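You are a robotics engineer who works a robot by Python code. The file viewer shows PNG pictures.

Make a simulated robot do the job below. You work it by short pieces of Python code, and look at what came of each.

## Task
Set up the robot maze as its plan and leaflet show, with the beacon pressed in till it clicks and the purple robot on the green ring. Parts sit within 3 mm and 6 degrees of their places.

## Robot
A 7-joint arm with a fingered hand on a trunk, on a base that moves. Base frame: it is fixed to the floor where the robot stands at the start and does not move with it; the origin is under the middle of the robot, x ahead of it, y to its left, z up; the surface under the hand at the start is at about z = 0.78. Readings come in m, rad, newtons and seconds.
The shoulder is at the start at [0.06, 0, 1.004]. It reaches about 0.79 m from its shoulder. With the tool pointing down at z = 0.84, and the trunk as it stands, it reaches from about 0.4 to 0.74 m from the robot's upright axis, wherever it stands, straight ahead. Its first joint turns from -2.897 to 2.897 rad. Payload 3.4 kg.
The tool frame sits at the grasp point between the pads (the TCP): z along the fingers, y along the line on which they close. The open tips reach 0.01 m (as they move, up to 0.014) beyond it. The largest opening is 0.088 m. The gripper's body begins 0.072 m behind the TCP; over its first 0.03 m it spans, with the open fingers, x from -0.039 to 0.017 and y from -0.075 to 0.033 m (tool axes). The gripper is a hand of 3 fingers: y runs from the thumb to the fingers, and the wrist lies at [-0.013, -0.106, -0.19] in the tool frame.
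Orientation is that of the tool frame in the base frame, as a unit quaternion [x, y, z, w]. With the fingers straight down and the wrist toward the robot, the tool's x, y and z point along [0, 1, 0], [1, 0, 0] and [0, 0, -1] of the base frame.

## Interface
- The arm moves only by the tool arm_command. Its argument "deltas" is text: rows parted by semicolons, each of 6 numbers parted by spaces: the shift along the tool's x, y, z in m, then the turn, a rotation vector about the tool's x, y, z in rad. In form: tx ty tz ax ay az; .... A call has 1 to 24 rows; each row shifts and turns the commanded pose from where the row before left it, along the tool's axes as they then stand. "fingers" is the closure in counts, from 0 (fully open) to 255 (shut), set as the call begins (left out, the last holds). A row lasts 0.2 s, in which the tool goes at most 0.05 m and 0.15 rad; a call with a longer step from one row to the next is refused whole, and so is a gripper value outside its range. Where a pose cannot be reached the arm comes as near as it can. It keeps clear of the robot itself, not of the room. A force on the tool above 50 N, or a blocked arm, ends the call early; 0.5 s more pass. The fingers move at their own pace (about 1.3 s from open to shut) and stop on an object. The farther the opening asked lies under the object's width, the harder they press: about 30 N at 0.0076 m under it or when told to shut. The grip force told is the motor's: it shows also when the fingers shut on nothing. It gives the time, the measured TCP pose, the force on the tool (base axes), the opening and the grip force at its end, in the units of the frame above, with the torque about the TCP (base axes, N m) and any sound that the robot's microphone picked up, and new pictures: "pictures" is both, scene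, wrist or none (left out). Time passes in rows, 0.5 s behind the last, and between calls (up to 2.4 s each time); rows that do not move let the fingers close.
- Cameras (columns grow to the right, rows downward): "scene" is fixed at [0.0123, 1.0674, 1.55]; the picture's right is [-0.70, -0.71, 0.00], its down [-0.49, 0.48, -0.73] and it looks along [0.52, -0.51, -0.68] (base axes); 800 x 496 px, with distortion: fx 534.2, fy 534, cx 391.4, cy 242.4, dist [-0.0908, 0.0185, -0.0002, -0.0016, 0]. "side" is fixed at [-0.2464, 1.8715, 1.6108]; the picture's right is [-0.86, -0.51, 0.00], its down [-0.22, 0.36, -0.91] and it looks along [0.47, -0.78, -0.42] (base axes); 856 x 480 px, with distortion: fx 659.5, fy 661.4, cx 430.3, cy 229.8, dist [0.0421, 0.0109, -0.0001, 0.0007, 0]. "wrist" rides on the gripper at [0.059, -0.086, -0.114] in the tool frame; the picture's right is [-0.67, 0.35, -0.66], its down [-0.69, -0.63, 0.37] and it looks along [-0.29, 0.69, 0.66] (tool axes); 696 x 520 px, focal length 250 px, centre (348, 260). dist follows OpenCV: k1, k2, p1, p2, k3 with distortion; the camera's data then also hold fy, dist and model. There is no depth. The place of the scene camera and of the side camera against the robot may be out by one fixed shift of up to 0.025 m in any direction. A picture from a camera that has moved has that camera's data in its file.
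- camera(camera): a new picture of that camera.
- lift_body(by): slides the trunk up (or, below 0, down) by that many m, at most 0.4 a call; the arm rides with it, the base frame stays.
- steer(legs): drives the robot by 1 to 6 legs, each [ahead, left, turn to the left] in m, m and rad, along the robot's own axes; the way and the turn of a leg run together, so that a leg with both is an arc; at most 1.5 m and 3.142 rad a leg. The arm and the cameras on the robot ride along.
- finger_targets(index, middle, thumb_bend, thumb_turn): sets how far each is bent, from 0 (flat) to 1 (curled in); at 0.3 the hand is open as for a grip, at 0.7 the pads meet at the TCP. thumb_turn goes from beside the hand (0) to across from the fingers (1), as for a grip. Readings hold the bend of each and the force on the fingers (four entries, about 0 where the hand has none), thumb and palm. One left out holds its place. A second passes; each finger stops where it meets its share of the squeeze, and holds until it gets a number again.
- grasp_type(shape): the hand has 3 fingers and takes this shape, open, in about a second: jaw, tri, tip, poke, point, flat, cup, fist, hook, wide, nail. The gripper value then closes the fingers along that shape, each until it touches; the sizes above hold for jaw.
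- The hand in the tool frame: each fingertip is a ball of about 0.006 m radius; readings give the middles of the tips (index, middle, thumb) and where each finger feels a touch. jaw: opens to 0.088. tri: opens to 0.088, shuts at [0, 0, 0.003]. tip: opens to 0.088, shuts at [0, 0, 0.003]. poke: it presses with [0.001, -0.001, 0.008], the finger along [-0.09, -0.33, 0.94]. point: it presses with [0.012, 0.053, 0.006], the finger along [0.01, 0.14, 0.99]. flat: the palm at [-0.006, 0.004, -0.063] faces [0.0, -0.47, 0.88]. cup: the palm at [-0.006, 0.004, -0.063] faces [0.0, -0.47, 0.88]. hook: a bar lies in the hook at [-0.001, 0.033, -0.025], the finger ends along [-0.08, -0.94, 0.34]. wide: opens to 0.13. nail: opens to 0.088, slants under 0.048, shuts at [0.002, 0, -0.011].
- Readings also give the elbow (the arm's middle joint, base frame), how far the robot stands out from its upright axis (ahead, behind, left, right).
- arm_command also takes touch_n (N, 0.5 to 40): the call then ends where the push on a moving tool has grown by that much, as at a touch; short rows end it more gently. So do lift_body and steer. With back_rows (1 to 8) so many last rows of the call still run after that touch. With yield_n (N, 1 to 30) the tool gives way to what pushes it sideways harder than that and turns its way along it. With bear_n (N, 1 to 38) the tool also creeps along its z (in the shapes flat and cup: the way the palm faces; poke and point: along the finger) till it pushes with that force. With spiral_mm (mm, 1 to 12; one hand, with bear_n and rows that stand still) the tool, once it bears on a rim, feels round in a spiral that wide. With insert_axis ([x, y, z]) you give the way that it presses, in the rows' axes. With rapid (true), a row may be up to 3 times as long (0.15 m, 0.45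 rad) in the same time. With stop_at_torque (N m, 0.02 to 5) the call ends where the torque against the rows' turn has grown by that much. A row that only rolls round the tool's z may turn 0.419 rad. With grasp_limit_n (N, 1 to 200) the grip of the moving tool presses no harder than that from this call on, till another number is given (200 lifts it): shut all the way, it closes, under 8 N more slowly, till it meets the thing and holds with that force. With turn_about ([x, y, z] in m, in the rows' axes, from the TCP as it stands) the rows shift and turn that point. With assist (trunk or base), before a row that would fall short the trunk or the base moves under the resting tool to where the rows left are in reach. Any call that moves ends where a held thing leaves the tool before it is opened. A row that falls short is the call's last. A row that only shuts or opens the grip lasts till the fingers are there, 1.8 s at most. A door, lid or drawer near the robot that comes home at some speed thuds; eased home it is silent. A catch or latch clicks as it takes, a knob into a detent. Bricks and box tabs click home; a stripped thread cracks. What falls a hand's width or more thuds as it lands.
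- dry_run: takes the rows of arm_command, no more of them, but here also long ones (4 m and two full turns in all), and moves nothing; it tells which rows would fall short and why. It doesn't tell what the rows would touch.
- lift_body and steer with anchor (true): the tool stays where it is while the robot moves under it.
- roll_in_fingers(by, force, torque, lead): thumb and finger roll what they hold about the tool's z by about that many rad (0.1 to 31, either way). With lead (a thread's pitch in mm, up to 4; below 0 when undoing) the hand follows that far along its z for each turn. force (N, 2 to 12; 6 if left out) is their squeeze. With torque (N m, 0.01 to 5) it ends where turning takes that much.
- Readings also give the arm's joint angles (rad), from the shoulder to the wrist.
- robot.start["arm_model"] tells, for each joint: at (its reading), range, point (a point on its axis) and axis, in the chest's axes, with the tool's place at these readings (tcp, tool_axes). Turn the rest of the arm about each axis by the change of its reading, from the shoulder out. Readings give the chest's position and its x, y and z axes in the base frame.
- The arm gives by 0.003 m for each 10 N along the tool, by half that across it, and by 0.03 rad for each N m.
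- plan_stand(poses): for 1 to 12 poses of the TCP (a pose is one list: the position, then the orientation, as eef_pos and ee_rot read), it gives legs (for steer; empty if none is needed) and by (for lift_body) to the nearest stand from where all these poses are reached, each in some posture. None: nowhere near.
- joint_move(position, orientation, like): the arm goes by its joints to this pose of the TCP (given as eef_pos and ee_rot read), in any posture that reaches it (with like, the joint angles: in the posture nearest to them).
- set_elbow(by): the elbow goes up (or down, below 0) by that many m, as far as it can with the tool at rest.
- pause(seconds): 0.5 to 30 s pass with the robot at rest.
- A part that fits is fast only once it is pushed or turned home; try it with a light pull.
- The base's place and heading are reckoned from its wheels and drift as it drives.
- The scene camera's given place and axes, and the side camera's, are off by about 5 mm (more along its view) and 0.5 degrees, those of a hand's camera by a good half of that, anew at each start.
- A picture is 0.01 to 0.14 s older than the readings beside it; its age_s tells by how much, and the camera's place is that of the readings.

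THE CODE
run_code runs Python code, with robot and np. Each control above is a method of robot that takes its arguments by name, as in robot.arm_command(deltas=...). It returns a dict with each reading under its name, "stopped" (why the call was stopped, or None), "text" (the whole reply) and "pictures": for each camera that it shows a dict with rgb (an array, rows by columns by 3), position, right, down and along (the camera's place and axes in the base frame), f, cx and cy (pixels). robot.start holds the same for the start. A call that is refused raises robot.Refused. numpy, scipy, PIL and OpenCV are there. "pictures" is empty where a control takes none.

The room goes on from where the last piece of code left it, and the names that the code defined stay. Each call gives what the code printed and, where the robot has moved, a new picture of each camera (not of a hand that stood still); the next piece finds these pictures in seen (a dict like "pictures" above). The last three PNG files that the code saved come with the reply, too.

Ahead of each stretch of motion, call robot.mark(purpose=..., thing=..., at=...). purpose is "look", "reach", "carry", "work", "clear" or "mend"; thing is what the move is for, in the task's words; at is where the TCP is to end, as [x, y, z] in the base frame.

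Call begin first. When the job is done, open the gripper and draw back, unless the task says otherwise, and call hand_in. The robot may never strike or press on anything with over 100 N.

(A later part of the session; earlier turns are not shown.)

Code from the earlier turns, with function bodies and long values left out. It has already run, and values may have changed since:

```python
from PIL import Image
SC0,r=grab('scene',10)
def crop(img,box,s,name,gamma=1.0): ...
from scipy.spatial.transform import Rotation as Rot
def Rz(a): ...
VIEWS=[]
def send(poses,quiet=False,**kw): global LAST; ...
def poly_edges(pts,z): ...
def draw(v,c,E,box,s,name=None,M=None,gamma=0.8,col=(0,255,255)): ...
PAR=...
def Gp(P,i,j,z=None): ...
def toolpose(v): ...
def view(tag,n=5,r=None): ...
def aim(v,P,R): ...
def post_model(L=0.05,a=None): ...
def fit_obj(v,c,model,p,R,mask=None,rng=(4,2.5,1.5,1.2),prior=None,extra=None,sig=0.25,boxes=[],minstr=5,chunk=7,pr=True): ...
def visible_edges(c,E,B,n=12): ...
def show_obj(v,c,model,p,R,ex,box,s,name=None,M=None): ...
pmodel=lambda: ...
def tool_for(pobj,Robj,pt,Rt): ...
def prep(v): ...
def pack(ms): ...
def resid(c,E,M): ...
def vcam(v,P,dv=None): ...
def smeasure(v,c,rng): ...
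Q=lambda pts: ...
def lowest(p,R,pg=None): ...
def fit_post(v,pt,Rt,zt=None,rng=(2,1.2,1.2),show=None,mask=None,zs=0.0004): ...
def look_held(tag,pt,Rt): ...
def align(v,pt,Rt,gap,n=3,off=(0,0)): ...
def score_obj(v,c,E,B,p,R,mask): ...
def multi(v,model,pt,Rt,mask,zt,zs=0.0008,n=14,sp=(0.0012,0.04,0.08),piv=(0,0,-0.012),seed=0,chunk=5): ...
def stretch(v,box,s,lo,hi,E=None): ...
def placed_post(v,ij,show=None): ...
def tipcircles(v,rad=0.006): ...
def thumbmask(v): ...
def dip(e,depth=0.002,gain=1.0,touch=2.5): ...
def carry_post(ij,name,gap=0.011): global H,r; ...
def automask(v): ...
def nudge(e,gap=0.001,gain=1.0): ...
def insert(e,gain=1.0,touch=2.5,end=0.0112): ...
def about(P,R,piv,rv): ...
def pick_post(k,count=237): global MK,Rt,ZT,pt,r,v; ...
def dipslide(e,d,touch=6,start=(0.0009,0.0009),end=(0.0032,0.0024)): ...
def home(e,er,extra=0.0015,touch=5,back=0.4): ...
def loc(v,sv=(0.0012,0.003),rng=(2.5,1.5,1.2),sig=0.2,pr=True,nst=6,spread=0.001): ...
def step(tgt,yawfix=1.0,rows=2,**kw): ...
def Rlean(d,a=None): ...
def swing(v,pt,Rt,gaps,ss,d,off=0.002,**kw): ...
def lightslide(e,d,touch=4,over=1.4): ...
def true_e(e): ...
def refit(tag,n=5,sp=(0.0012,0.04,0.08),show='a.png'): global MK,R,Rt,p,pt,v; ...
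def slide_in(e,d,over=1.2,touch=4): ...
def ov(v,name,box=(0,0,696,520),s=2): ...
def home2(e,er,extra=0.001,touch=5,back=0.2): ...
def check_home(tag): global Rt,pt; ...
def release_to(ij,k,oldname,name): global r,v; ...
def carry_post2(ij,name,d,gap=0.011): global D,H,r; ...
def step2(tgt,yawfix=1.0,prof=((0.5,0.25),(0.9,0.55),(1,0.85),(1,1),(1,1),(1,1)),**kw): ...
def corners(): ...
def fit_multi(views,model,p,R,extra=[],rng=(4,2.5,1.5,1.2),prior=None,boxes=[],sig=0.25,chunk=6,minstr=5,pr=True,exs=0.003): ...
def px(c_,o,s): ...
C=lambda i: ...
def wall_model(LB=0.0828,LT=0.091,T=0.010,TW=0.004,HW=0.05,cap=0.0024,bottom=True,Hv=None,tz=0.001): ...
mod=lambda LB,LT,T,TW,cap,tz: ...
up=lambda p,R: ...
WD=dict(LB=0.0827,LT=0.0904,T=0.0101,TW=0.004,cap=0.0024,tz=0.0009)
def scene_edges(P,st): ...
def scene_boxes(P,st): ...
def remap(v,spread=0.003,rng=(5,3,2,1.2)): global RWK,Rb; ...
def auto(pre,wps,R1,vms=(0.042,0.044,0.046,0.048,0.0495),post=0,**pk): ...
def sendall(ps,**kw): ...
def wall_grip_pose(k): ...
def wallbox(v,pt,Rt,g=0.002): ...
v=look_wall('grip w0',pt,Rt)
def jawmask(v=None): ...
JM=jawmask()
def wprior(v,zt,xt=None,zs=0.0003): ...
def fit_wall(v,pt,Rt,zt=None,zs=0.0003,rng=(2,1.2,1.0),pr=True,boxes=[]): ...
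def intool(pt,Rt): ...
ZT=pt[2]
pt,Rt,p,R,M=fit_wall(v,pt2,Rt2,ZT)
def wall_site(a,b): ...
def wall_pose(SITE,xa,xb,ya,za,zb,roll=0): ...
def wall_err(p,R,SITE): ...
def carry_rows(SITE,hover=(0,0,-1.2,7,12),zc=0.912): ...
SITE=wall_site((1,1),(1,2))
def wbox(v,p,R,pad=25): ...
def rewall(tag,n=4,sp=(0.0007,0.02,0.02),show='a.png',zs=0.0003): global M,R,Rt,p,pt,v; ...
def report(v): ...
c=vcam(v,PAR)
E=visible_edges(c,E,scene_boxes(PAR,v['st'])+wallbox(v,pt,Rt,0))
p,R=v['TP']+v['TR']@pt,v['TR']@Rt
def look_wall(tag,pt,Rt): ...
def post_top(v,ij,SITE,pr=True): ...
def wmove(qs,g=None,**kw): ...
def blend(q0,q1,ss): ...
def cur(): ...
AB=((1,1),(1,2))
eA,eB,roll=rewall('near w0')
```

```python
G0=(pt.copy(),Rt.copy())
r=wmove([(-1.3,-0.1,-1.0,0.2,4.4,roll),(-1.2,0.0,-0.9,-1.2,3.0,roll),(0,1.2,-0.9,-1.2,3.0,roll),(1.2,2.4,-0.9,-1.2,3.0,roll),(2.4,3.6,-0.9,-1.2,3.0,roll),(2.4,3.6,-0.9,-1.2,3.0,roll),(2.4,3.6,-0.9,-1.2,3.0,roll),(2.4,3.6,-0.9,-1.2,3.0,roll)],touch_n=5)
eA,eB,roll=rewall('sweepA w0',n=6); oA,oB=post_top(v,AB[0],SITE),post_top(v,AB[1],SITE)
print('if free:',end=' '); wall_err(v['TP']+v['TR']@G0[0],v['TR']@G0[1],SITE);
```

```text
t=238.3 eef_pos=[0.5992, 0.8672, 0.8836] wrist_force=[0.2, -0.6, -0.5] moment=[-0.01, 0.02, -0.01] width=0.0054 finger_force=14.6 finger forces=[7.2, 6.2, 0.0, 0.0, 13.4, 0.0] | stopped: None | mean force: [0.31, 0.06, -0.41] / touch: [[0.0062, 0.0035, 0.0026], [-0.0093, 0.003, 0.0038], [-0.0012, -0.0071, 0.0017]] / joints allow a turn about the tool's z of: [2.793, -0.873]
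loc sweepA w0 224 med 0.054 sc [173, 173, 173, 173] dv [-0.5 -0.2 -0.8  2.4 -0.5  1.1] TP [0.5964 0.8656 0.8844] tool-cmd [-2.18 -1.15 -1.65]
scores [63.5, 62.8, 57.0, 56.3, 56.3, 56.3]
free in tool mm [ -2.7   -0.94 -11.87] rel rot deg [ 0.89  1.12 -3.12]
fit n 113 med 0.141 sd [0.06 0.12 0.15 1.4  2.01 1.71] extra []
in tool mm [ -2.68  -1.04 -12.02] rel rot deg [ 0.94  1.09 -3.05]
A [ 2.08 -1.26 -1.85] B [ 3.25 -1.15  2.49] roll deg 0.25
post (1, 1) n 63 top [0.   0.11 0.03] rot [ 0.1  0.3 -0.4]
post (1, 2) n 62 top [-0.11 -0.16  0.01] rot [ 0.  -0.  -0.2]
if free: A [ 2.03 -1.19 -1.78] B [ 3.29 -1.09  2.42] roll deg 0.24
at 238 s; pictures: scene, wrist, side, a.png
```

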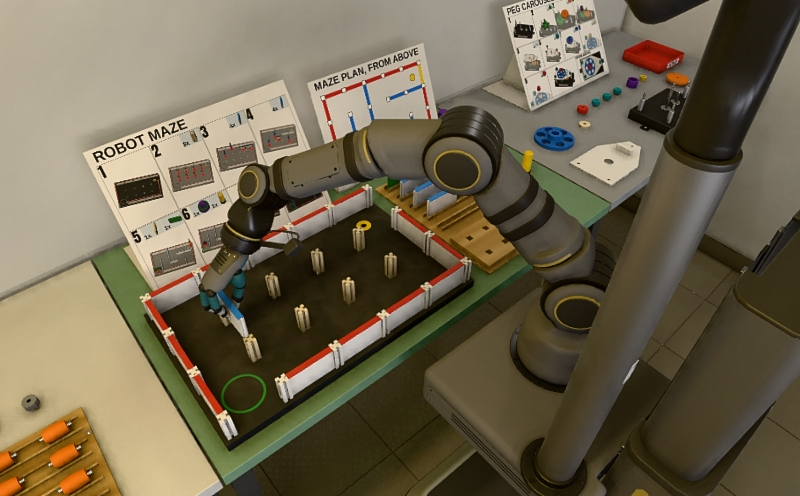

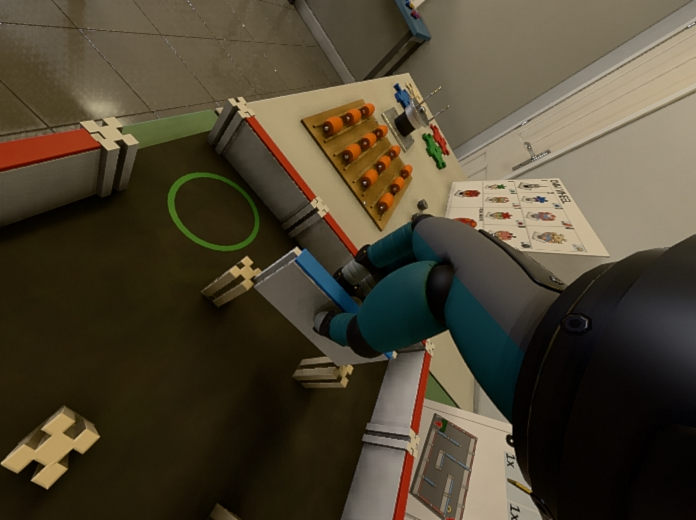

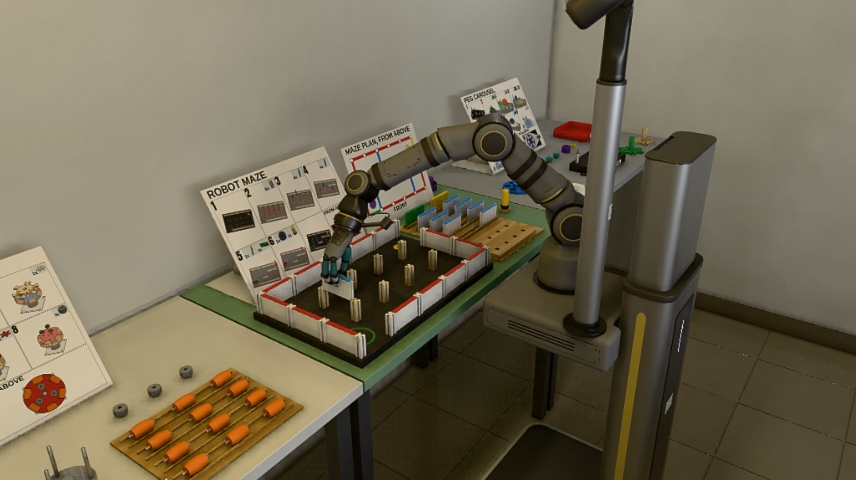

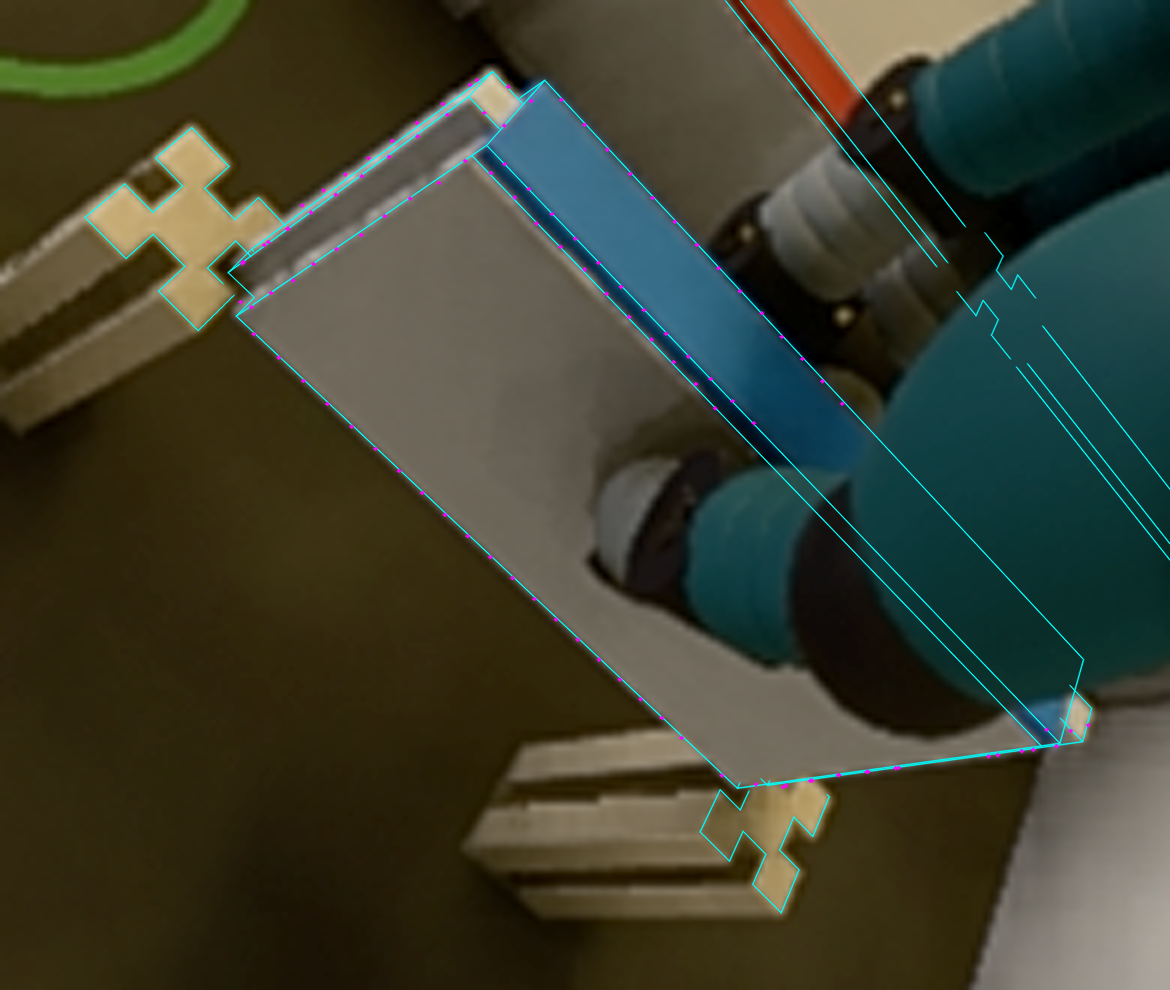

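```python
for x in VIEWS[-3:]:
    c=vcam(x,PAR); a_,b_=(pt,Rt)
    a_,b_,p_,R_,M_=fit_wall(x,a_,b_,None,rng=(3,2,1.2),pr=False)
    p_,R_,ex,M_=fit_obj(x,c,lambda h:wall_model(**WD,HW=h),p_,R_,JM,rng=(1.2,1.0),extra=[0.05],chunk=5); intool(x['TR'].T@(p_-x['TP']),x['TR'].T@R_)
crop(v['img'],(238,262,278,297),26,'a.png',0.8)
crop(VIEWS[-3]['img'],(238,262,278,297),26,'b.png',0.8)
crop(v['img'],(320,350,365,390),24,'c.png',0.8)
```

```text
fit n 116 med 0.110 sd [0.07 0.15 0.19 5.42 3.82 2.57 0.45] extra [0.0476]
in tool mm [ -2.04  -1.36 -12.15] rel rot deg [ 1.09  2.34 -3.98]
fit n 112 med 0.091 sd [0.07 0.18 0.23 5.66 3.45 2.41 0.43] extra [0.0477]
in tool mm [ -1.99  -0.65 -11.44] rel rot deg [ 1.25  2.75 -2.97]
fit n 112 med 0.115 sd [0.08 0.19 0.24 6.15 3.35 2.38 0.47] extra [0.0487]
in tool mm [ -2.23  -0.13 -10.93] rel rot deg [ 0.25  2.43 -3.56]
at 238 s; pictures: a.png, b.png, c.png
```

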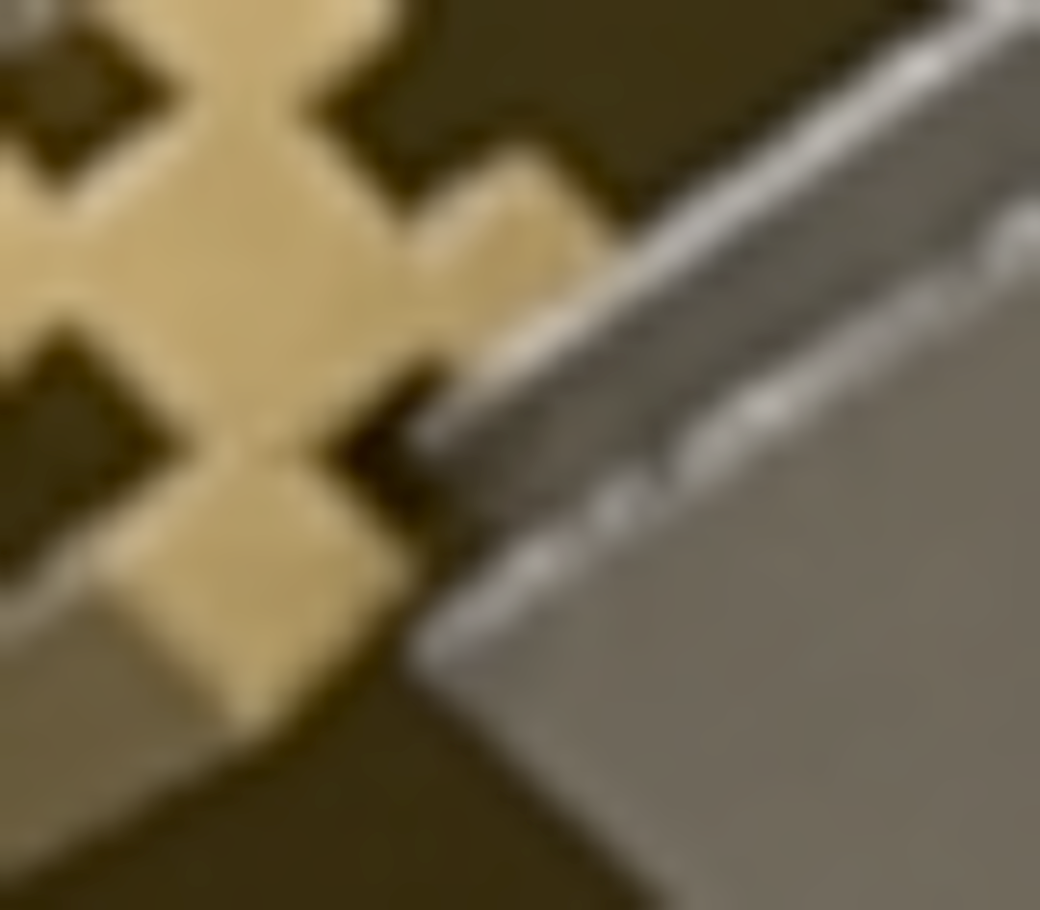

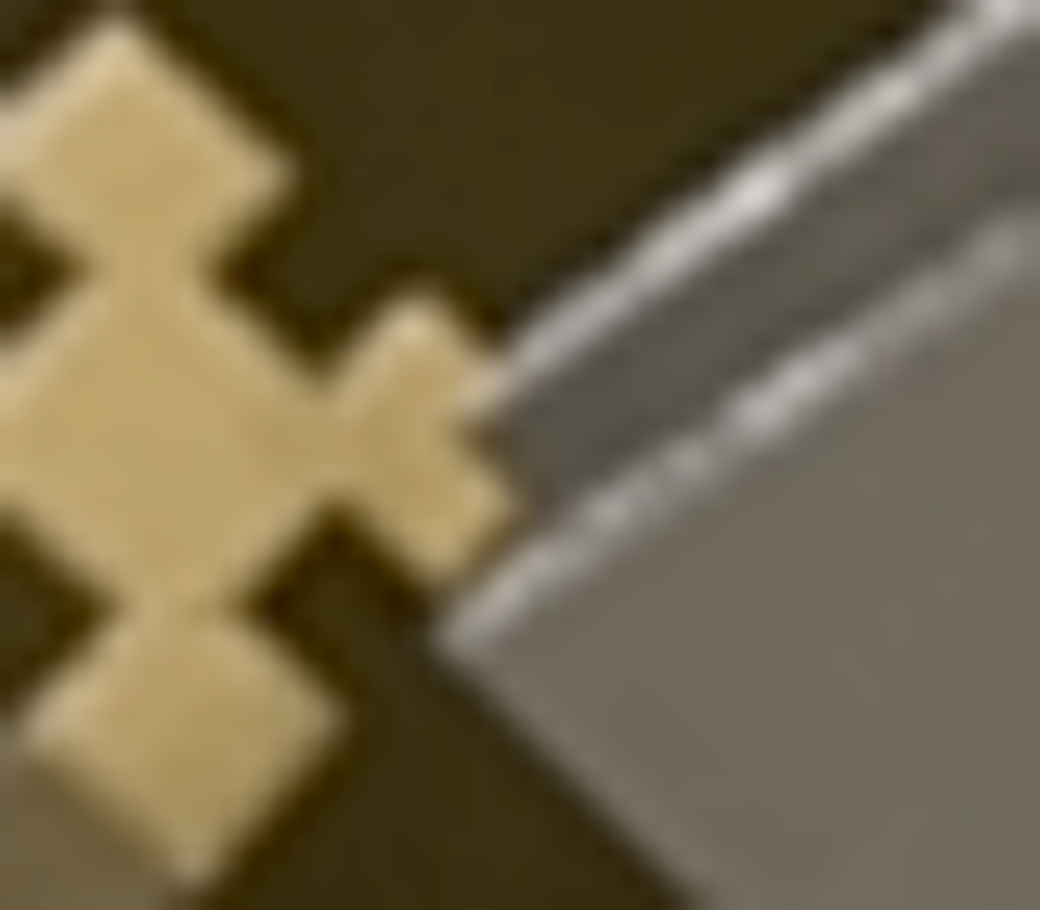

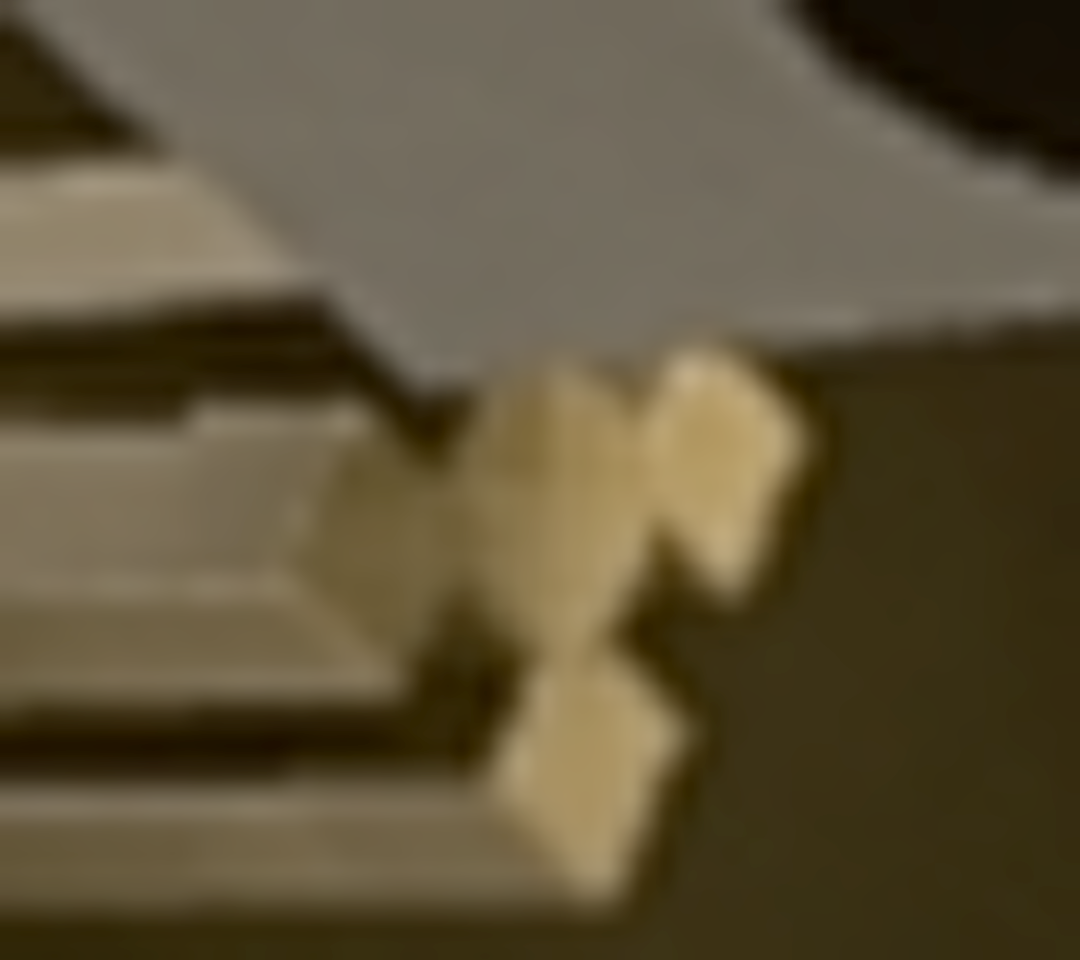

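```python
def wall_model(LB=0.0828,LT=0.091,T=0.010,TW=0.004,HW=0.05,cap=0.0024,bottom=True,Hv=None,tz=0.001,tb=0.0):
    HT=HW-tb; Hv2=Hv or HT; Hv=Hv or HW
    E=list(poly_edges([(T/2,-LB/2),(T/2,LB/2),(-T/2,LB/2),(-T/2,-LB/2)],0))
    for sx in(-1,1):
        if cap: E.append([[sx*T/2,-LB/2,-cap],[sx*T/2,LB/2,-cap]])
        if bottom: E.append([[sx*T/2,-LB/2,-HW],[sx*T/2,LB/2,-HW]])
    for sy in(-1,1):
        E.append([[-TW/2,sy*LT/2,-tz],[TW/2,sy*LT/2,-tz]])
        if bottom: E.append([[-TW/2,sy*LT/2,-HT],[TW/2,sy*LT/2,-HT]])
        for sx in(-1,1):
            E.append([[sx*TW/2,sy*LB/2,-tz],[sx*TW/2,sy*LT/2,-tz]])
            E.append([[sx*TW/2,sy*LT/2,-tz],[sx*TW/2,sy*LT/2,-Hv2]])
            E.append([[sx*T/2,sy*LB/2,0],[sx*T/2,sy*LB/2,-Hv]])
            if bottom:
                E.append([[sx*TW/2,sy*LB/2,-HT],[sx*TW/2,sy*LT/2,-HT]]); E.append([[sx*TW/2,sy*LB/2,-HW],[sx*T/2,sy*LB/2,-HW]])
    B=[(np.array([0,0,-HW/2]),(T/2,LB/2,HW/2)),(np.array([0,0,-(HT+tz)/2]),(TW/2,LT/2,(HT-tz)/2))]
    return np.array(E,float),B
ims=[]
for x in (VIEWS[-3],VIEWS[-1]):
    c=vcam(x,PAR); a_,b_,p_,R_,M_=fit_wall(x,pt,Rt,ZT,rng=(3,2,1.2),pr=False)
    ims.append(np.hstack([show_obj(x,c,lambda:wall_model(**WD,tb=tb),p_,R_,[],(246,270,268,292),22) for tb in (0,0.002)]))
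Image.fromarray(np.vstack(ims)).save('a.png')
x=VIEWS[-1]; show_obj(x,c,lambda:wall_model(**WD),p_,R_,[],(283,240,313,270),32,'b.png')
crop(SC0 if isinstance(SC0,np.ndarray) else SC0['rgb'],(380,130,530,240),7,'c.png',0.8)
```

```text
at 238 s; pictures: a.png, b.png, c.png
```

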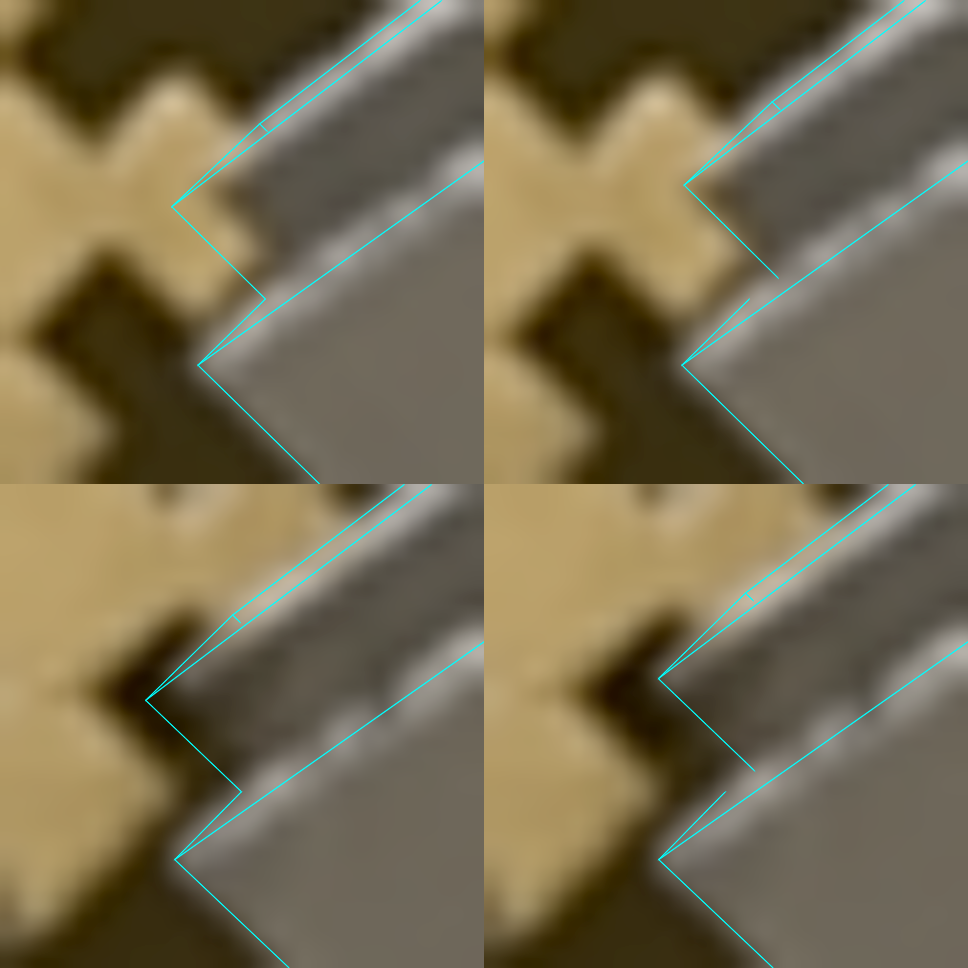

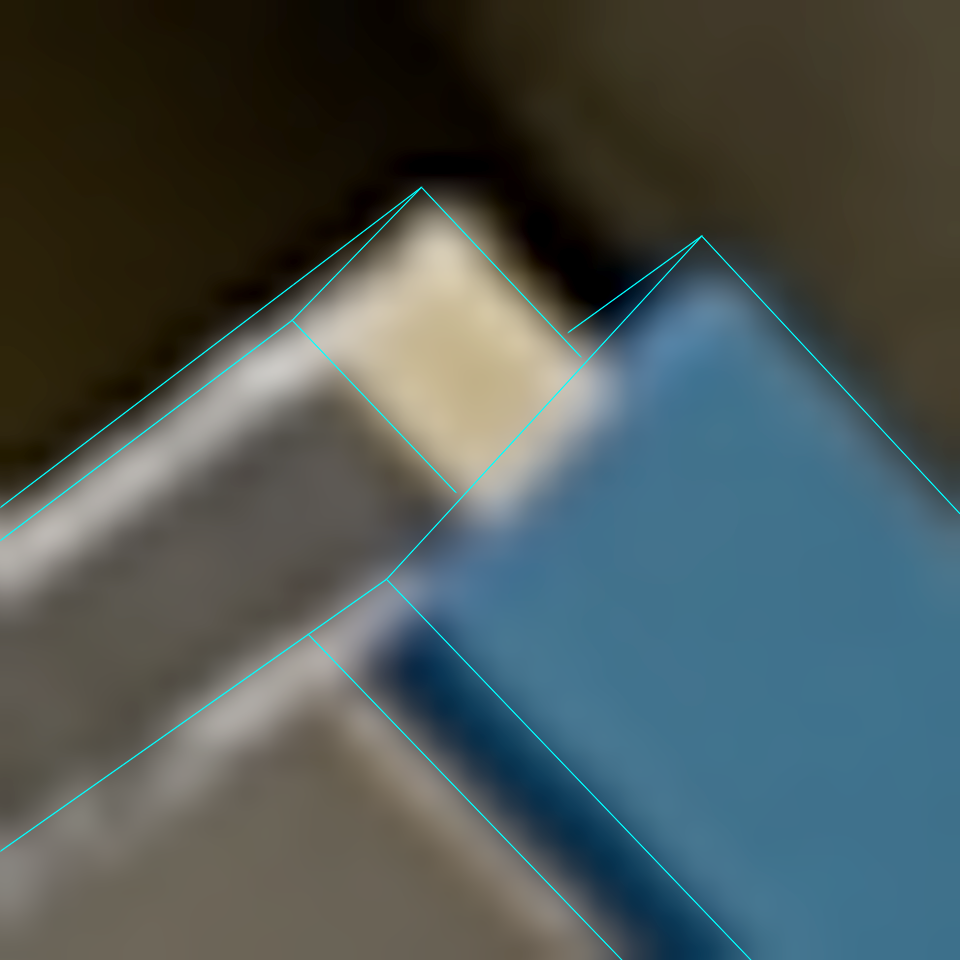

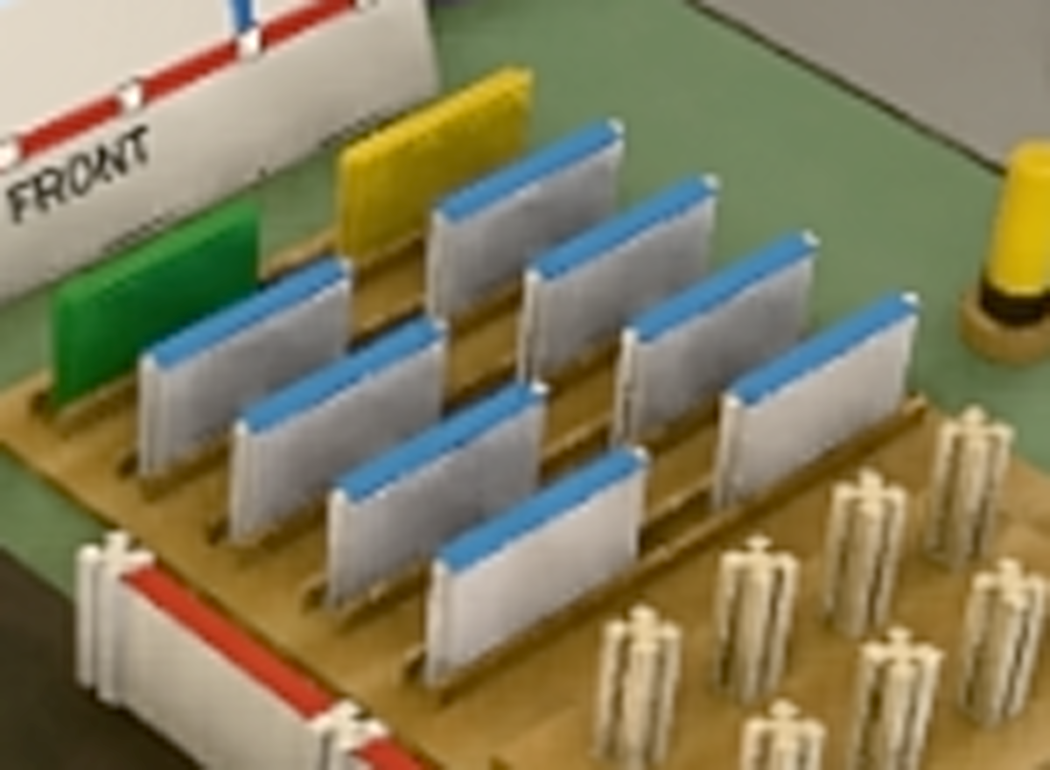

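```python
WD['tb']=0.002; WM=wall_model(**WD); WMG=wall_model(**{**WD,'cap':0}); MODEL=WM; HW=0.048
pt,Rt,p,R,M=fit_wall(v,pt,Rt,ZT); intool(pt,Rt); eA,eB,roll=wall_err(p,R,SITE); G0=(pt.copy(),Rt.copy())
dB=eB[0]-eA[0]
r=wmove([(x,x+dB*0.5,-0.4,z,z+4.6,roll) for x,z in ((1.8,-0.9),(1.4,-1.7),(0.3,-1.7),(-0.8,-1.7),(-1.9,-1.7),(-2.6,-1.7),(-2.6,-1.7),(-2.6,-1.7),(-2.6,-1.7))],touch_n=5)
eA,eB,roll=rewall('sweepA w0b',n=6); oA,oB=post_top(v,AB[0],SITE),post_top(v,AB[1],SITE)
print('if free:',end=' '); wall_err(v['TP']+v['TR']@G0[0],v['TR']@G0[1],SITE);
```

```text
fit n 113 med 0.134 sd [0.06 0.12 0.16 1.4  2.03 1.69] extra []
in tool mm [ -2.68  -1.09 -12.08] rel rot deg [ 1.03  1.06 -2.99]
A [ 2.01 -1.09  0.27] B [ 3.28 -0.98  4.47] roll deg 0.23
t=240.3 eef_pos=[0.5985, 0.8631, 0.884] wrist_force=[0.2, -0.3, 0.3] moment=[0.0, -0.01, 0.02] width=0.0054 finger_force=14.7 finger forces=[6.9, 5.4, 0.0, 0.1, 12.5, 0.0] | stopped: None | mean force: [-0.28, 0.11, -0.44] / touch: [[0.0053, 0.0038, 0.0024], [-0.0092, 0.0031, 0.0035], [0.0005, -0.0062, 0.0013]] / joints allow a turn about the tool's z of: [2.793, -0.873]
loc sweepA w0b 221 med 0.067 sc [171, 171, 171, 171] dv [-0.   0.8 -0.1 -0.9  0.6 -0.2] TP [0.595  0.8616 0.8837] tool-cmd [-2.24 -0.26 -0.51]
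scores [71.5, 67.0, 63.9, 63.9, 63.9, 63.5]
free in tool mm [ -3.04  -0.71 -11.64] rel rot deg [ 0.27  1.23 -5.41]
fit n 120 med 0.114 sd [0.06 0.11 0.14 1.39 1.88 1.62] extra []
in tool mm [ -3.03  -0.82 -11.8 ] rel rot deg [ 0.33  1.18 -5.35]
A [ 0.04 -1.06 -1.15] B [-2.41 -0.88  4.14] roll deg 0.32
post (1, 1) n 67 top [0.03 0.1  0.03] rot [0.2 0.3 0. ]
post (1, 2) n 51 top [-0.09 -0.13 -0.01] rot [ 0.1 -0.   0.2]
if free: A [-2.05 -0.11 -0.38] B [-0.77  0.    3.82] roll deg 0.24
at 240 s; pictures: scene, wrist, side, a.png
```

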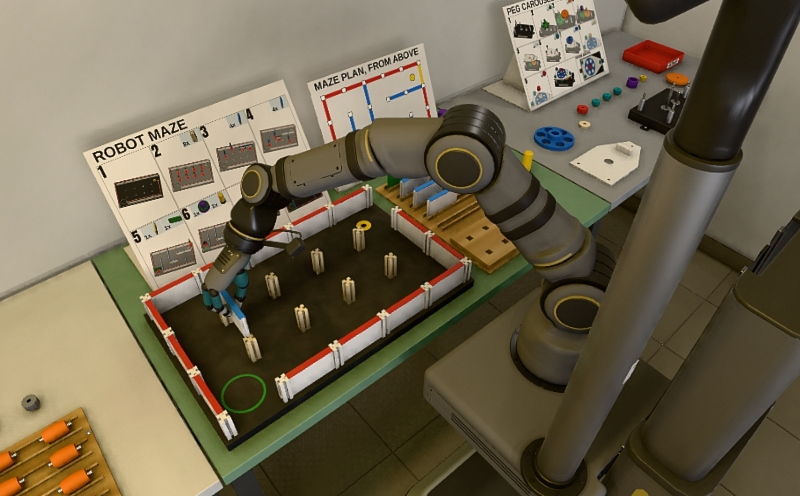

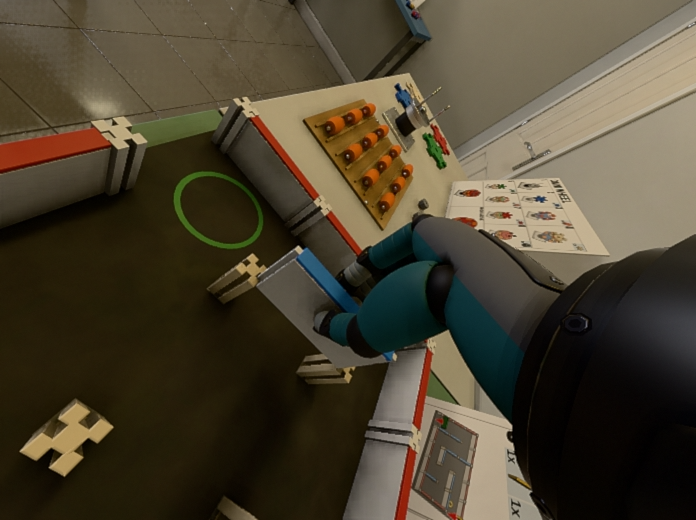

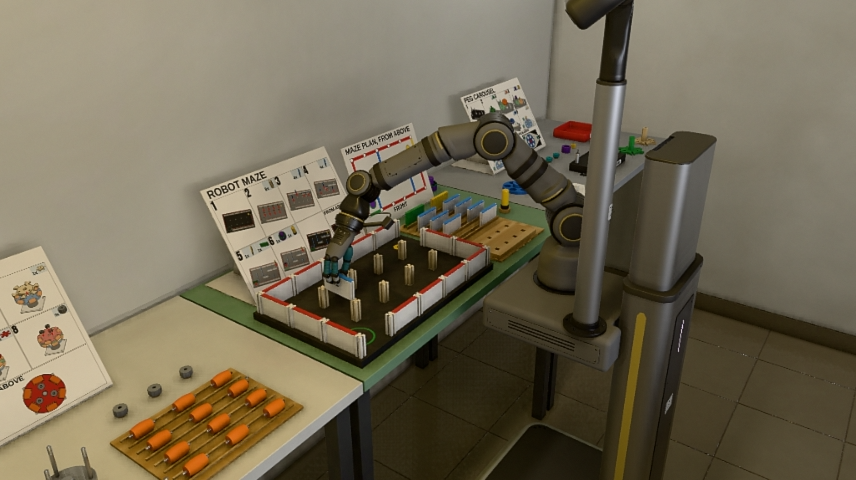

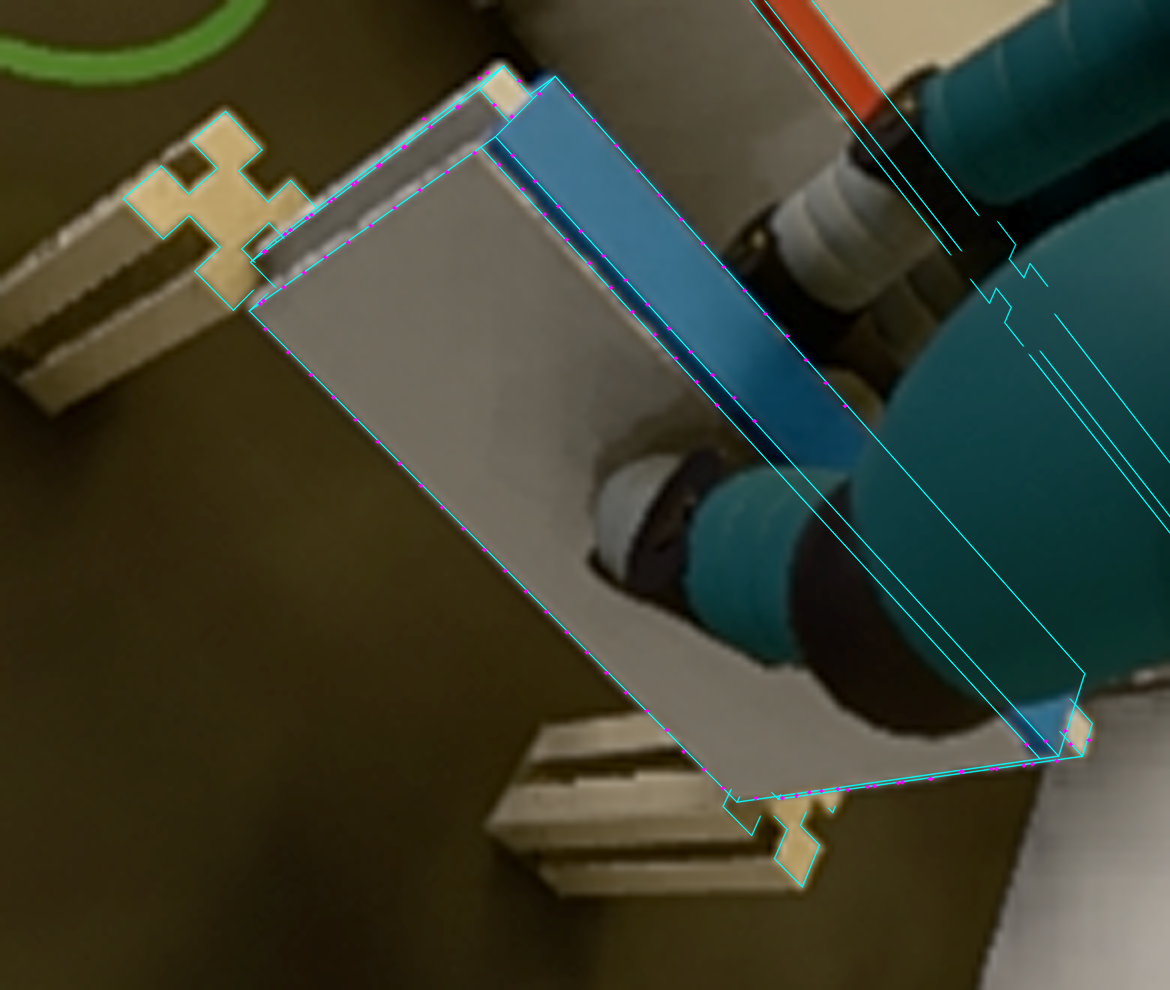

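```python
G0=(pt.copy(),Rt.copy())
r=wmove([(0.0,-2.2,-0.7,-2.4,2.9,roll),(0.7,-1.6,-0.4,-2.8,2.5,roll),(1.4,-1.2,-0.2,-3.1,2.2,roll),(0.6,-1.2,0,-3.8,1.5,roll),(0.6,-1.2,0,-3.8,1.5,roll),(0.6,-1.2,0,-3.8,1.5,roll),(0.6,-1.2,0,-3.8,1.5,roll)],touch_n=5)
def check(tag,**kw):
    global eA,eB,roll,oA,oB
    eA,eB,roll=rewall(tag,**kw); oA,oB=post_top(v,AB[0],SITE),post_top(v,AB[1],SITE)
    print('if free:',end=' '); wall_err(v['TP']+v['TR']@G0[0],v['TR']@G0[1],SITE)
check('A in w0',n=6)
```

```text
t=241.9 eef_pos=[0.5971, 0.8632, 0.8818] wrist_force=[0.4, -0.7, -0.2] moment=[-0.01, 0.01, -0.02] width=0.0054 finger_force=14.9 finger forces=[7.0, 5.5, 0.1, 0.0, 12.4, 0.0] | stopped: None | mean force: [-0.37, 0.29, -0.16] / touch: [[0.005, 0.0041, 0.0029], [-0.0089, 0.0027, 0.0029], [0.0001, -0.0064, 0.0019]] / joints allow a turn about the tool's z of: [2.967, -0.873]
loc A in w0 225 med 0.062 sc [175, 175, 175, 175] dv [-1.  -0.4 -0.8 -0.4  0.4  1.2] TP [0.5937 0.8623 0.8813] tool-cmd [-2.56 -0.6  -0.3 ]
scores [65.6, 60.9, 60.9, 60.9, 60.4, 60.2]
free in tool mm [ -3.02  -0.69 -11.61] rel rot deg [ 0.12  1.24 -5.51]
fit n 121 med 0.140 sd [0.06 0.11 0.14 1.4  2.08 1.71] extra []
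in tool mm [ -3.    -0.82 -11.79] rel rot deg [ 0.19  1.19 -5.44]
A [ 0.43 -0.08 -3.98] B [-2.23  0.17  2.19] roll deg 0.72
post (1, 1) n 65 top [0.03 0.6  0.02] rot [-0.4  0.3  0.1]
post (1, 2) n 51 top [-0.03 -0.12  0.01] rot [ 0.1 -0.   0.5]
if free: A [ 0.36  0.02 -3.87] B [-2.15  0.25  2.08] roll deg 0.72
at 242 s; pictures: scene, wrist, side, a.png
```

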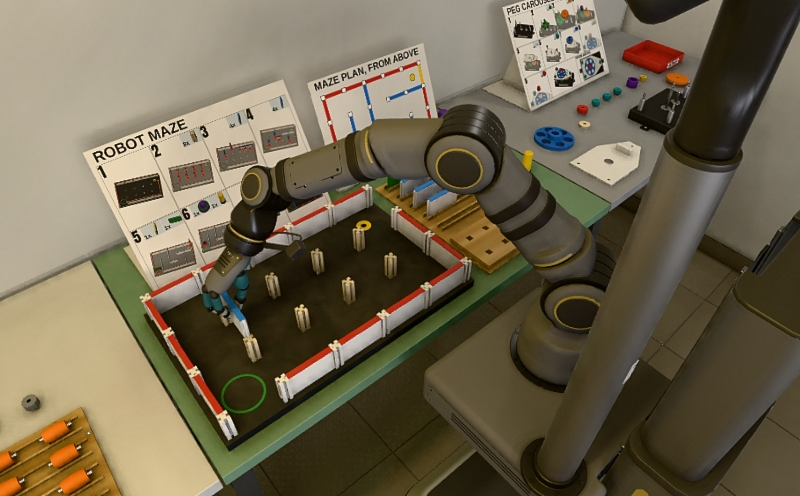

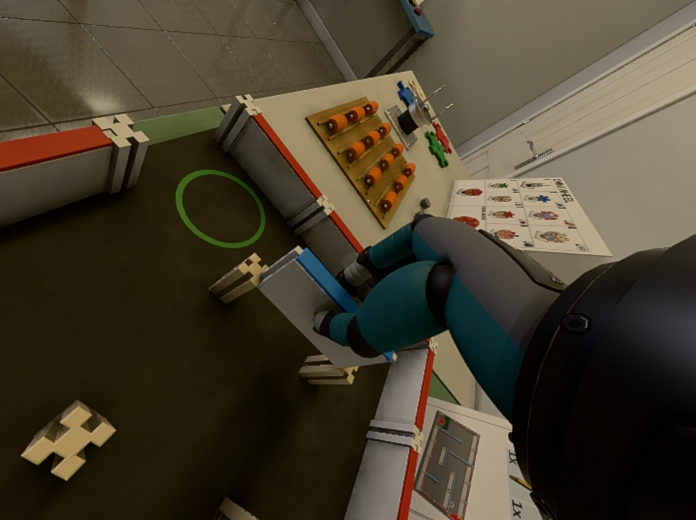

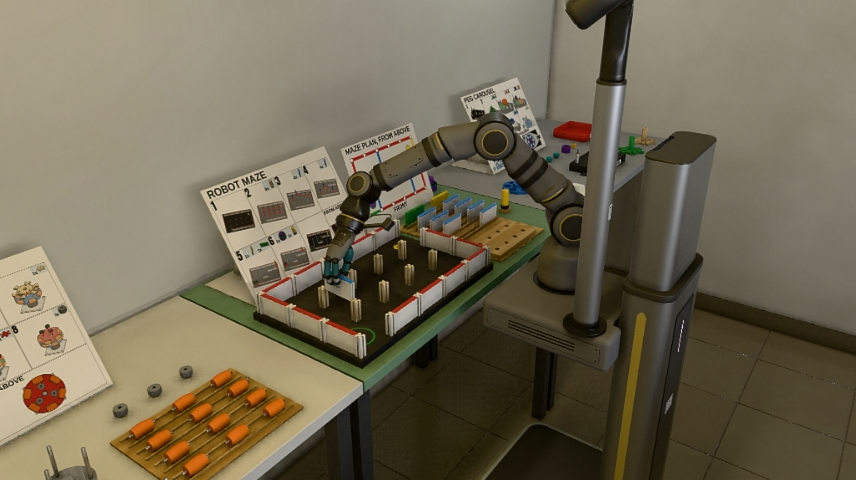

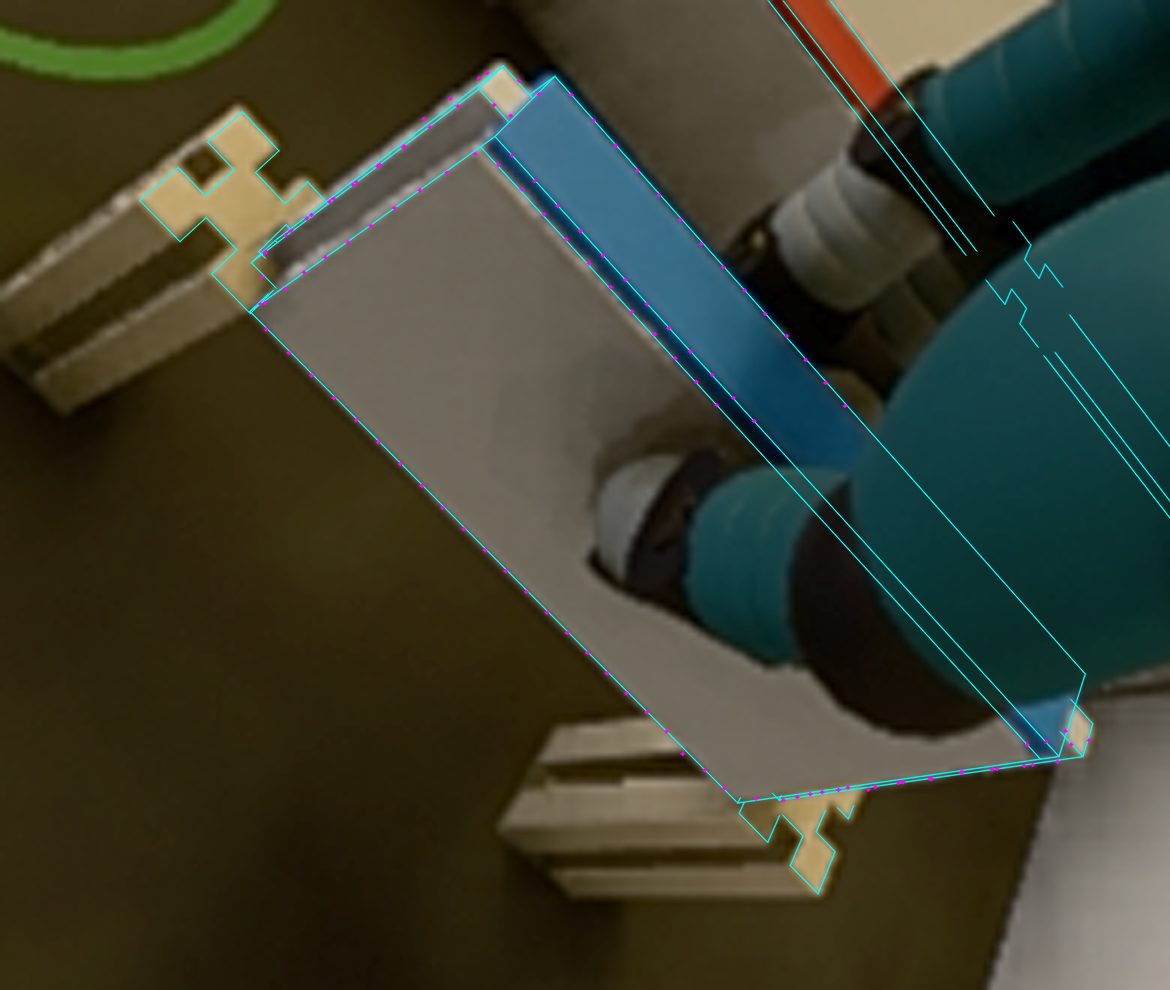

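```python
G0=(pt.copy(),Rt.copy())
qs=[(0.3,-1.8,-0.2,-5.5,0.0),(0.3,-1.4,-0.2,-6.6,-1.7),(0.6,-0.2,-0.2,-6.6,-1.7),(0.9,1.0,-0.2,-6.6,-1.7),(1.2,2.2,-0.2,-6.6,-1.7),(1.4,3.0,-0.2,-6.6,-1.7)]
qs+=[qs[-1]]*3
r=wmove([q+(0.005,) for q in qs],touch_n=5)
check('sweepB w0',n=6)
```

```text
t=244.0 eef_pos=[0.5967, 0.8672, 0.8768] wrist_force=[1.3, 0.6, 0.0] moment=[0.01, -0.02, 0.01] width=0.0054 finger_force=14.7 finger forces=[7.0, 5.7, 0.0, 0.0, 12.7, 0.0] | stopped: None | mean force: [-0.18, -0.02, -0.28] / touch: [[0.0044, 0.0039, 0.0029], [-0.0096, 0.0024, 0.0028], [-0.0008, -0.008, 0.0025]] / joints allow a turn about the tool's z of: [2.967, -0.873]
loc sweepB w0 223 med 0.060 sc [165, 165, 165, 165] dv [-1.5  1.1 -0.5 -0.3  1.6  0.7] TP [0.5959 0.8645 0.8775] tool-cmd [-1.26 -0.92 -0.87]
scores [67.0, 63.0, 63.0, 63.0, 63.0, 62.7]
free in tool mm [ -2.99  -0.79 -11.64] rel rot deg [-0.45  1.13 -5.77]
fit n 119 med 0.123 sd [0.06 0.11 0.14 1.35 2.08 1.71] extra []
in tool mm [ -2.96  -0.95 -11.85] rel rot deg [-0.35  1.07 -5.69]
A [ 1.33 -2.   -7.54] B [ 2.75 -1.8  -1.73] roll deg -0.02
post (1, 1) n 68 top [0.01 0.03 0.03] rot [0.3 0.4 0.2]
post (1, 2) n 57 top [ 1.83 -1.12  0.02] rot [ 1.   2.1 -0.3]
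if free: A [ 1.14 -1.56 -7.2 ] B [ 2.96 -1.4  -2.24] roll deg 0.14
at 244 s; pictures: scene, wrist, side, a.png
```

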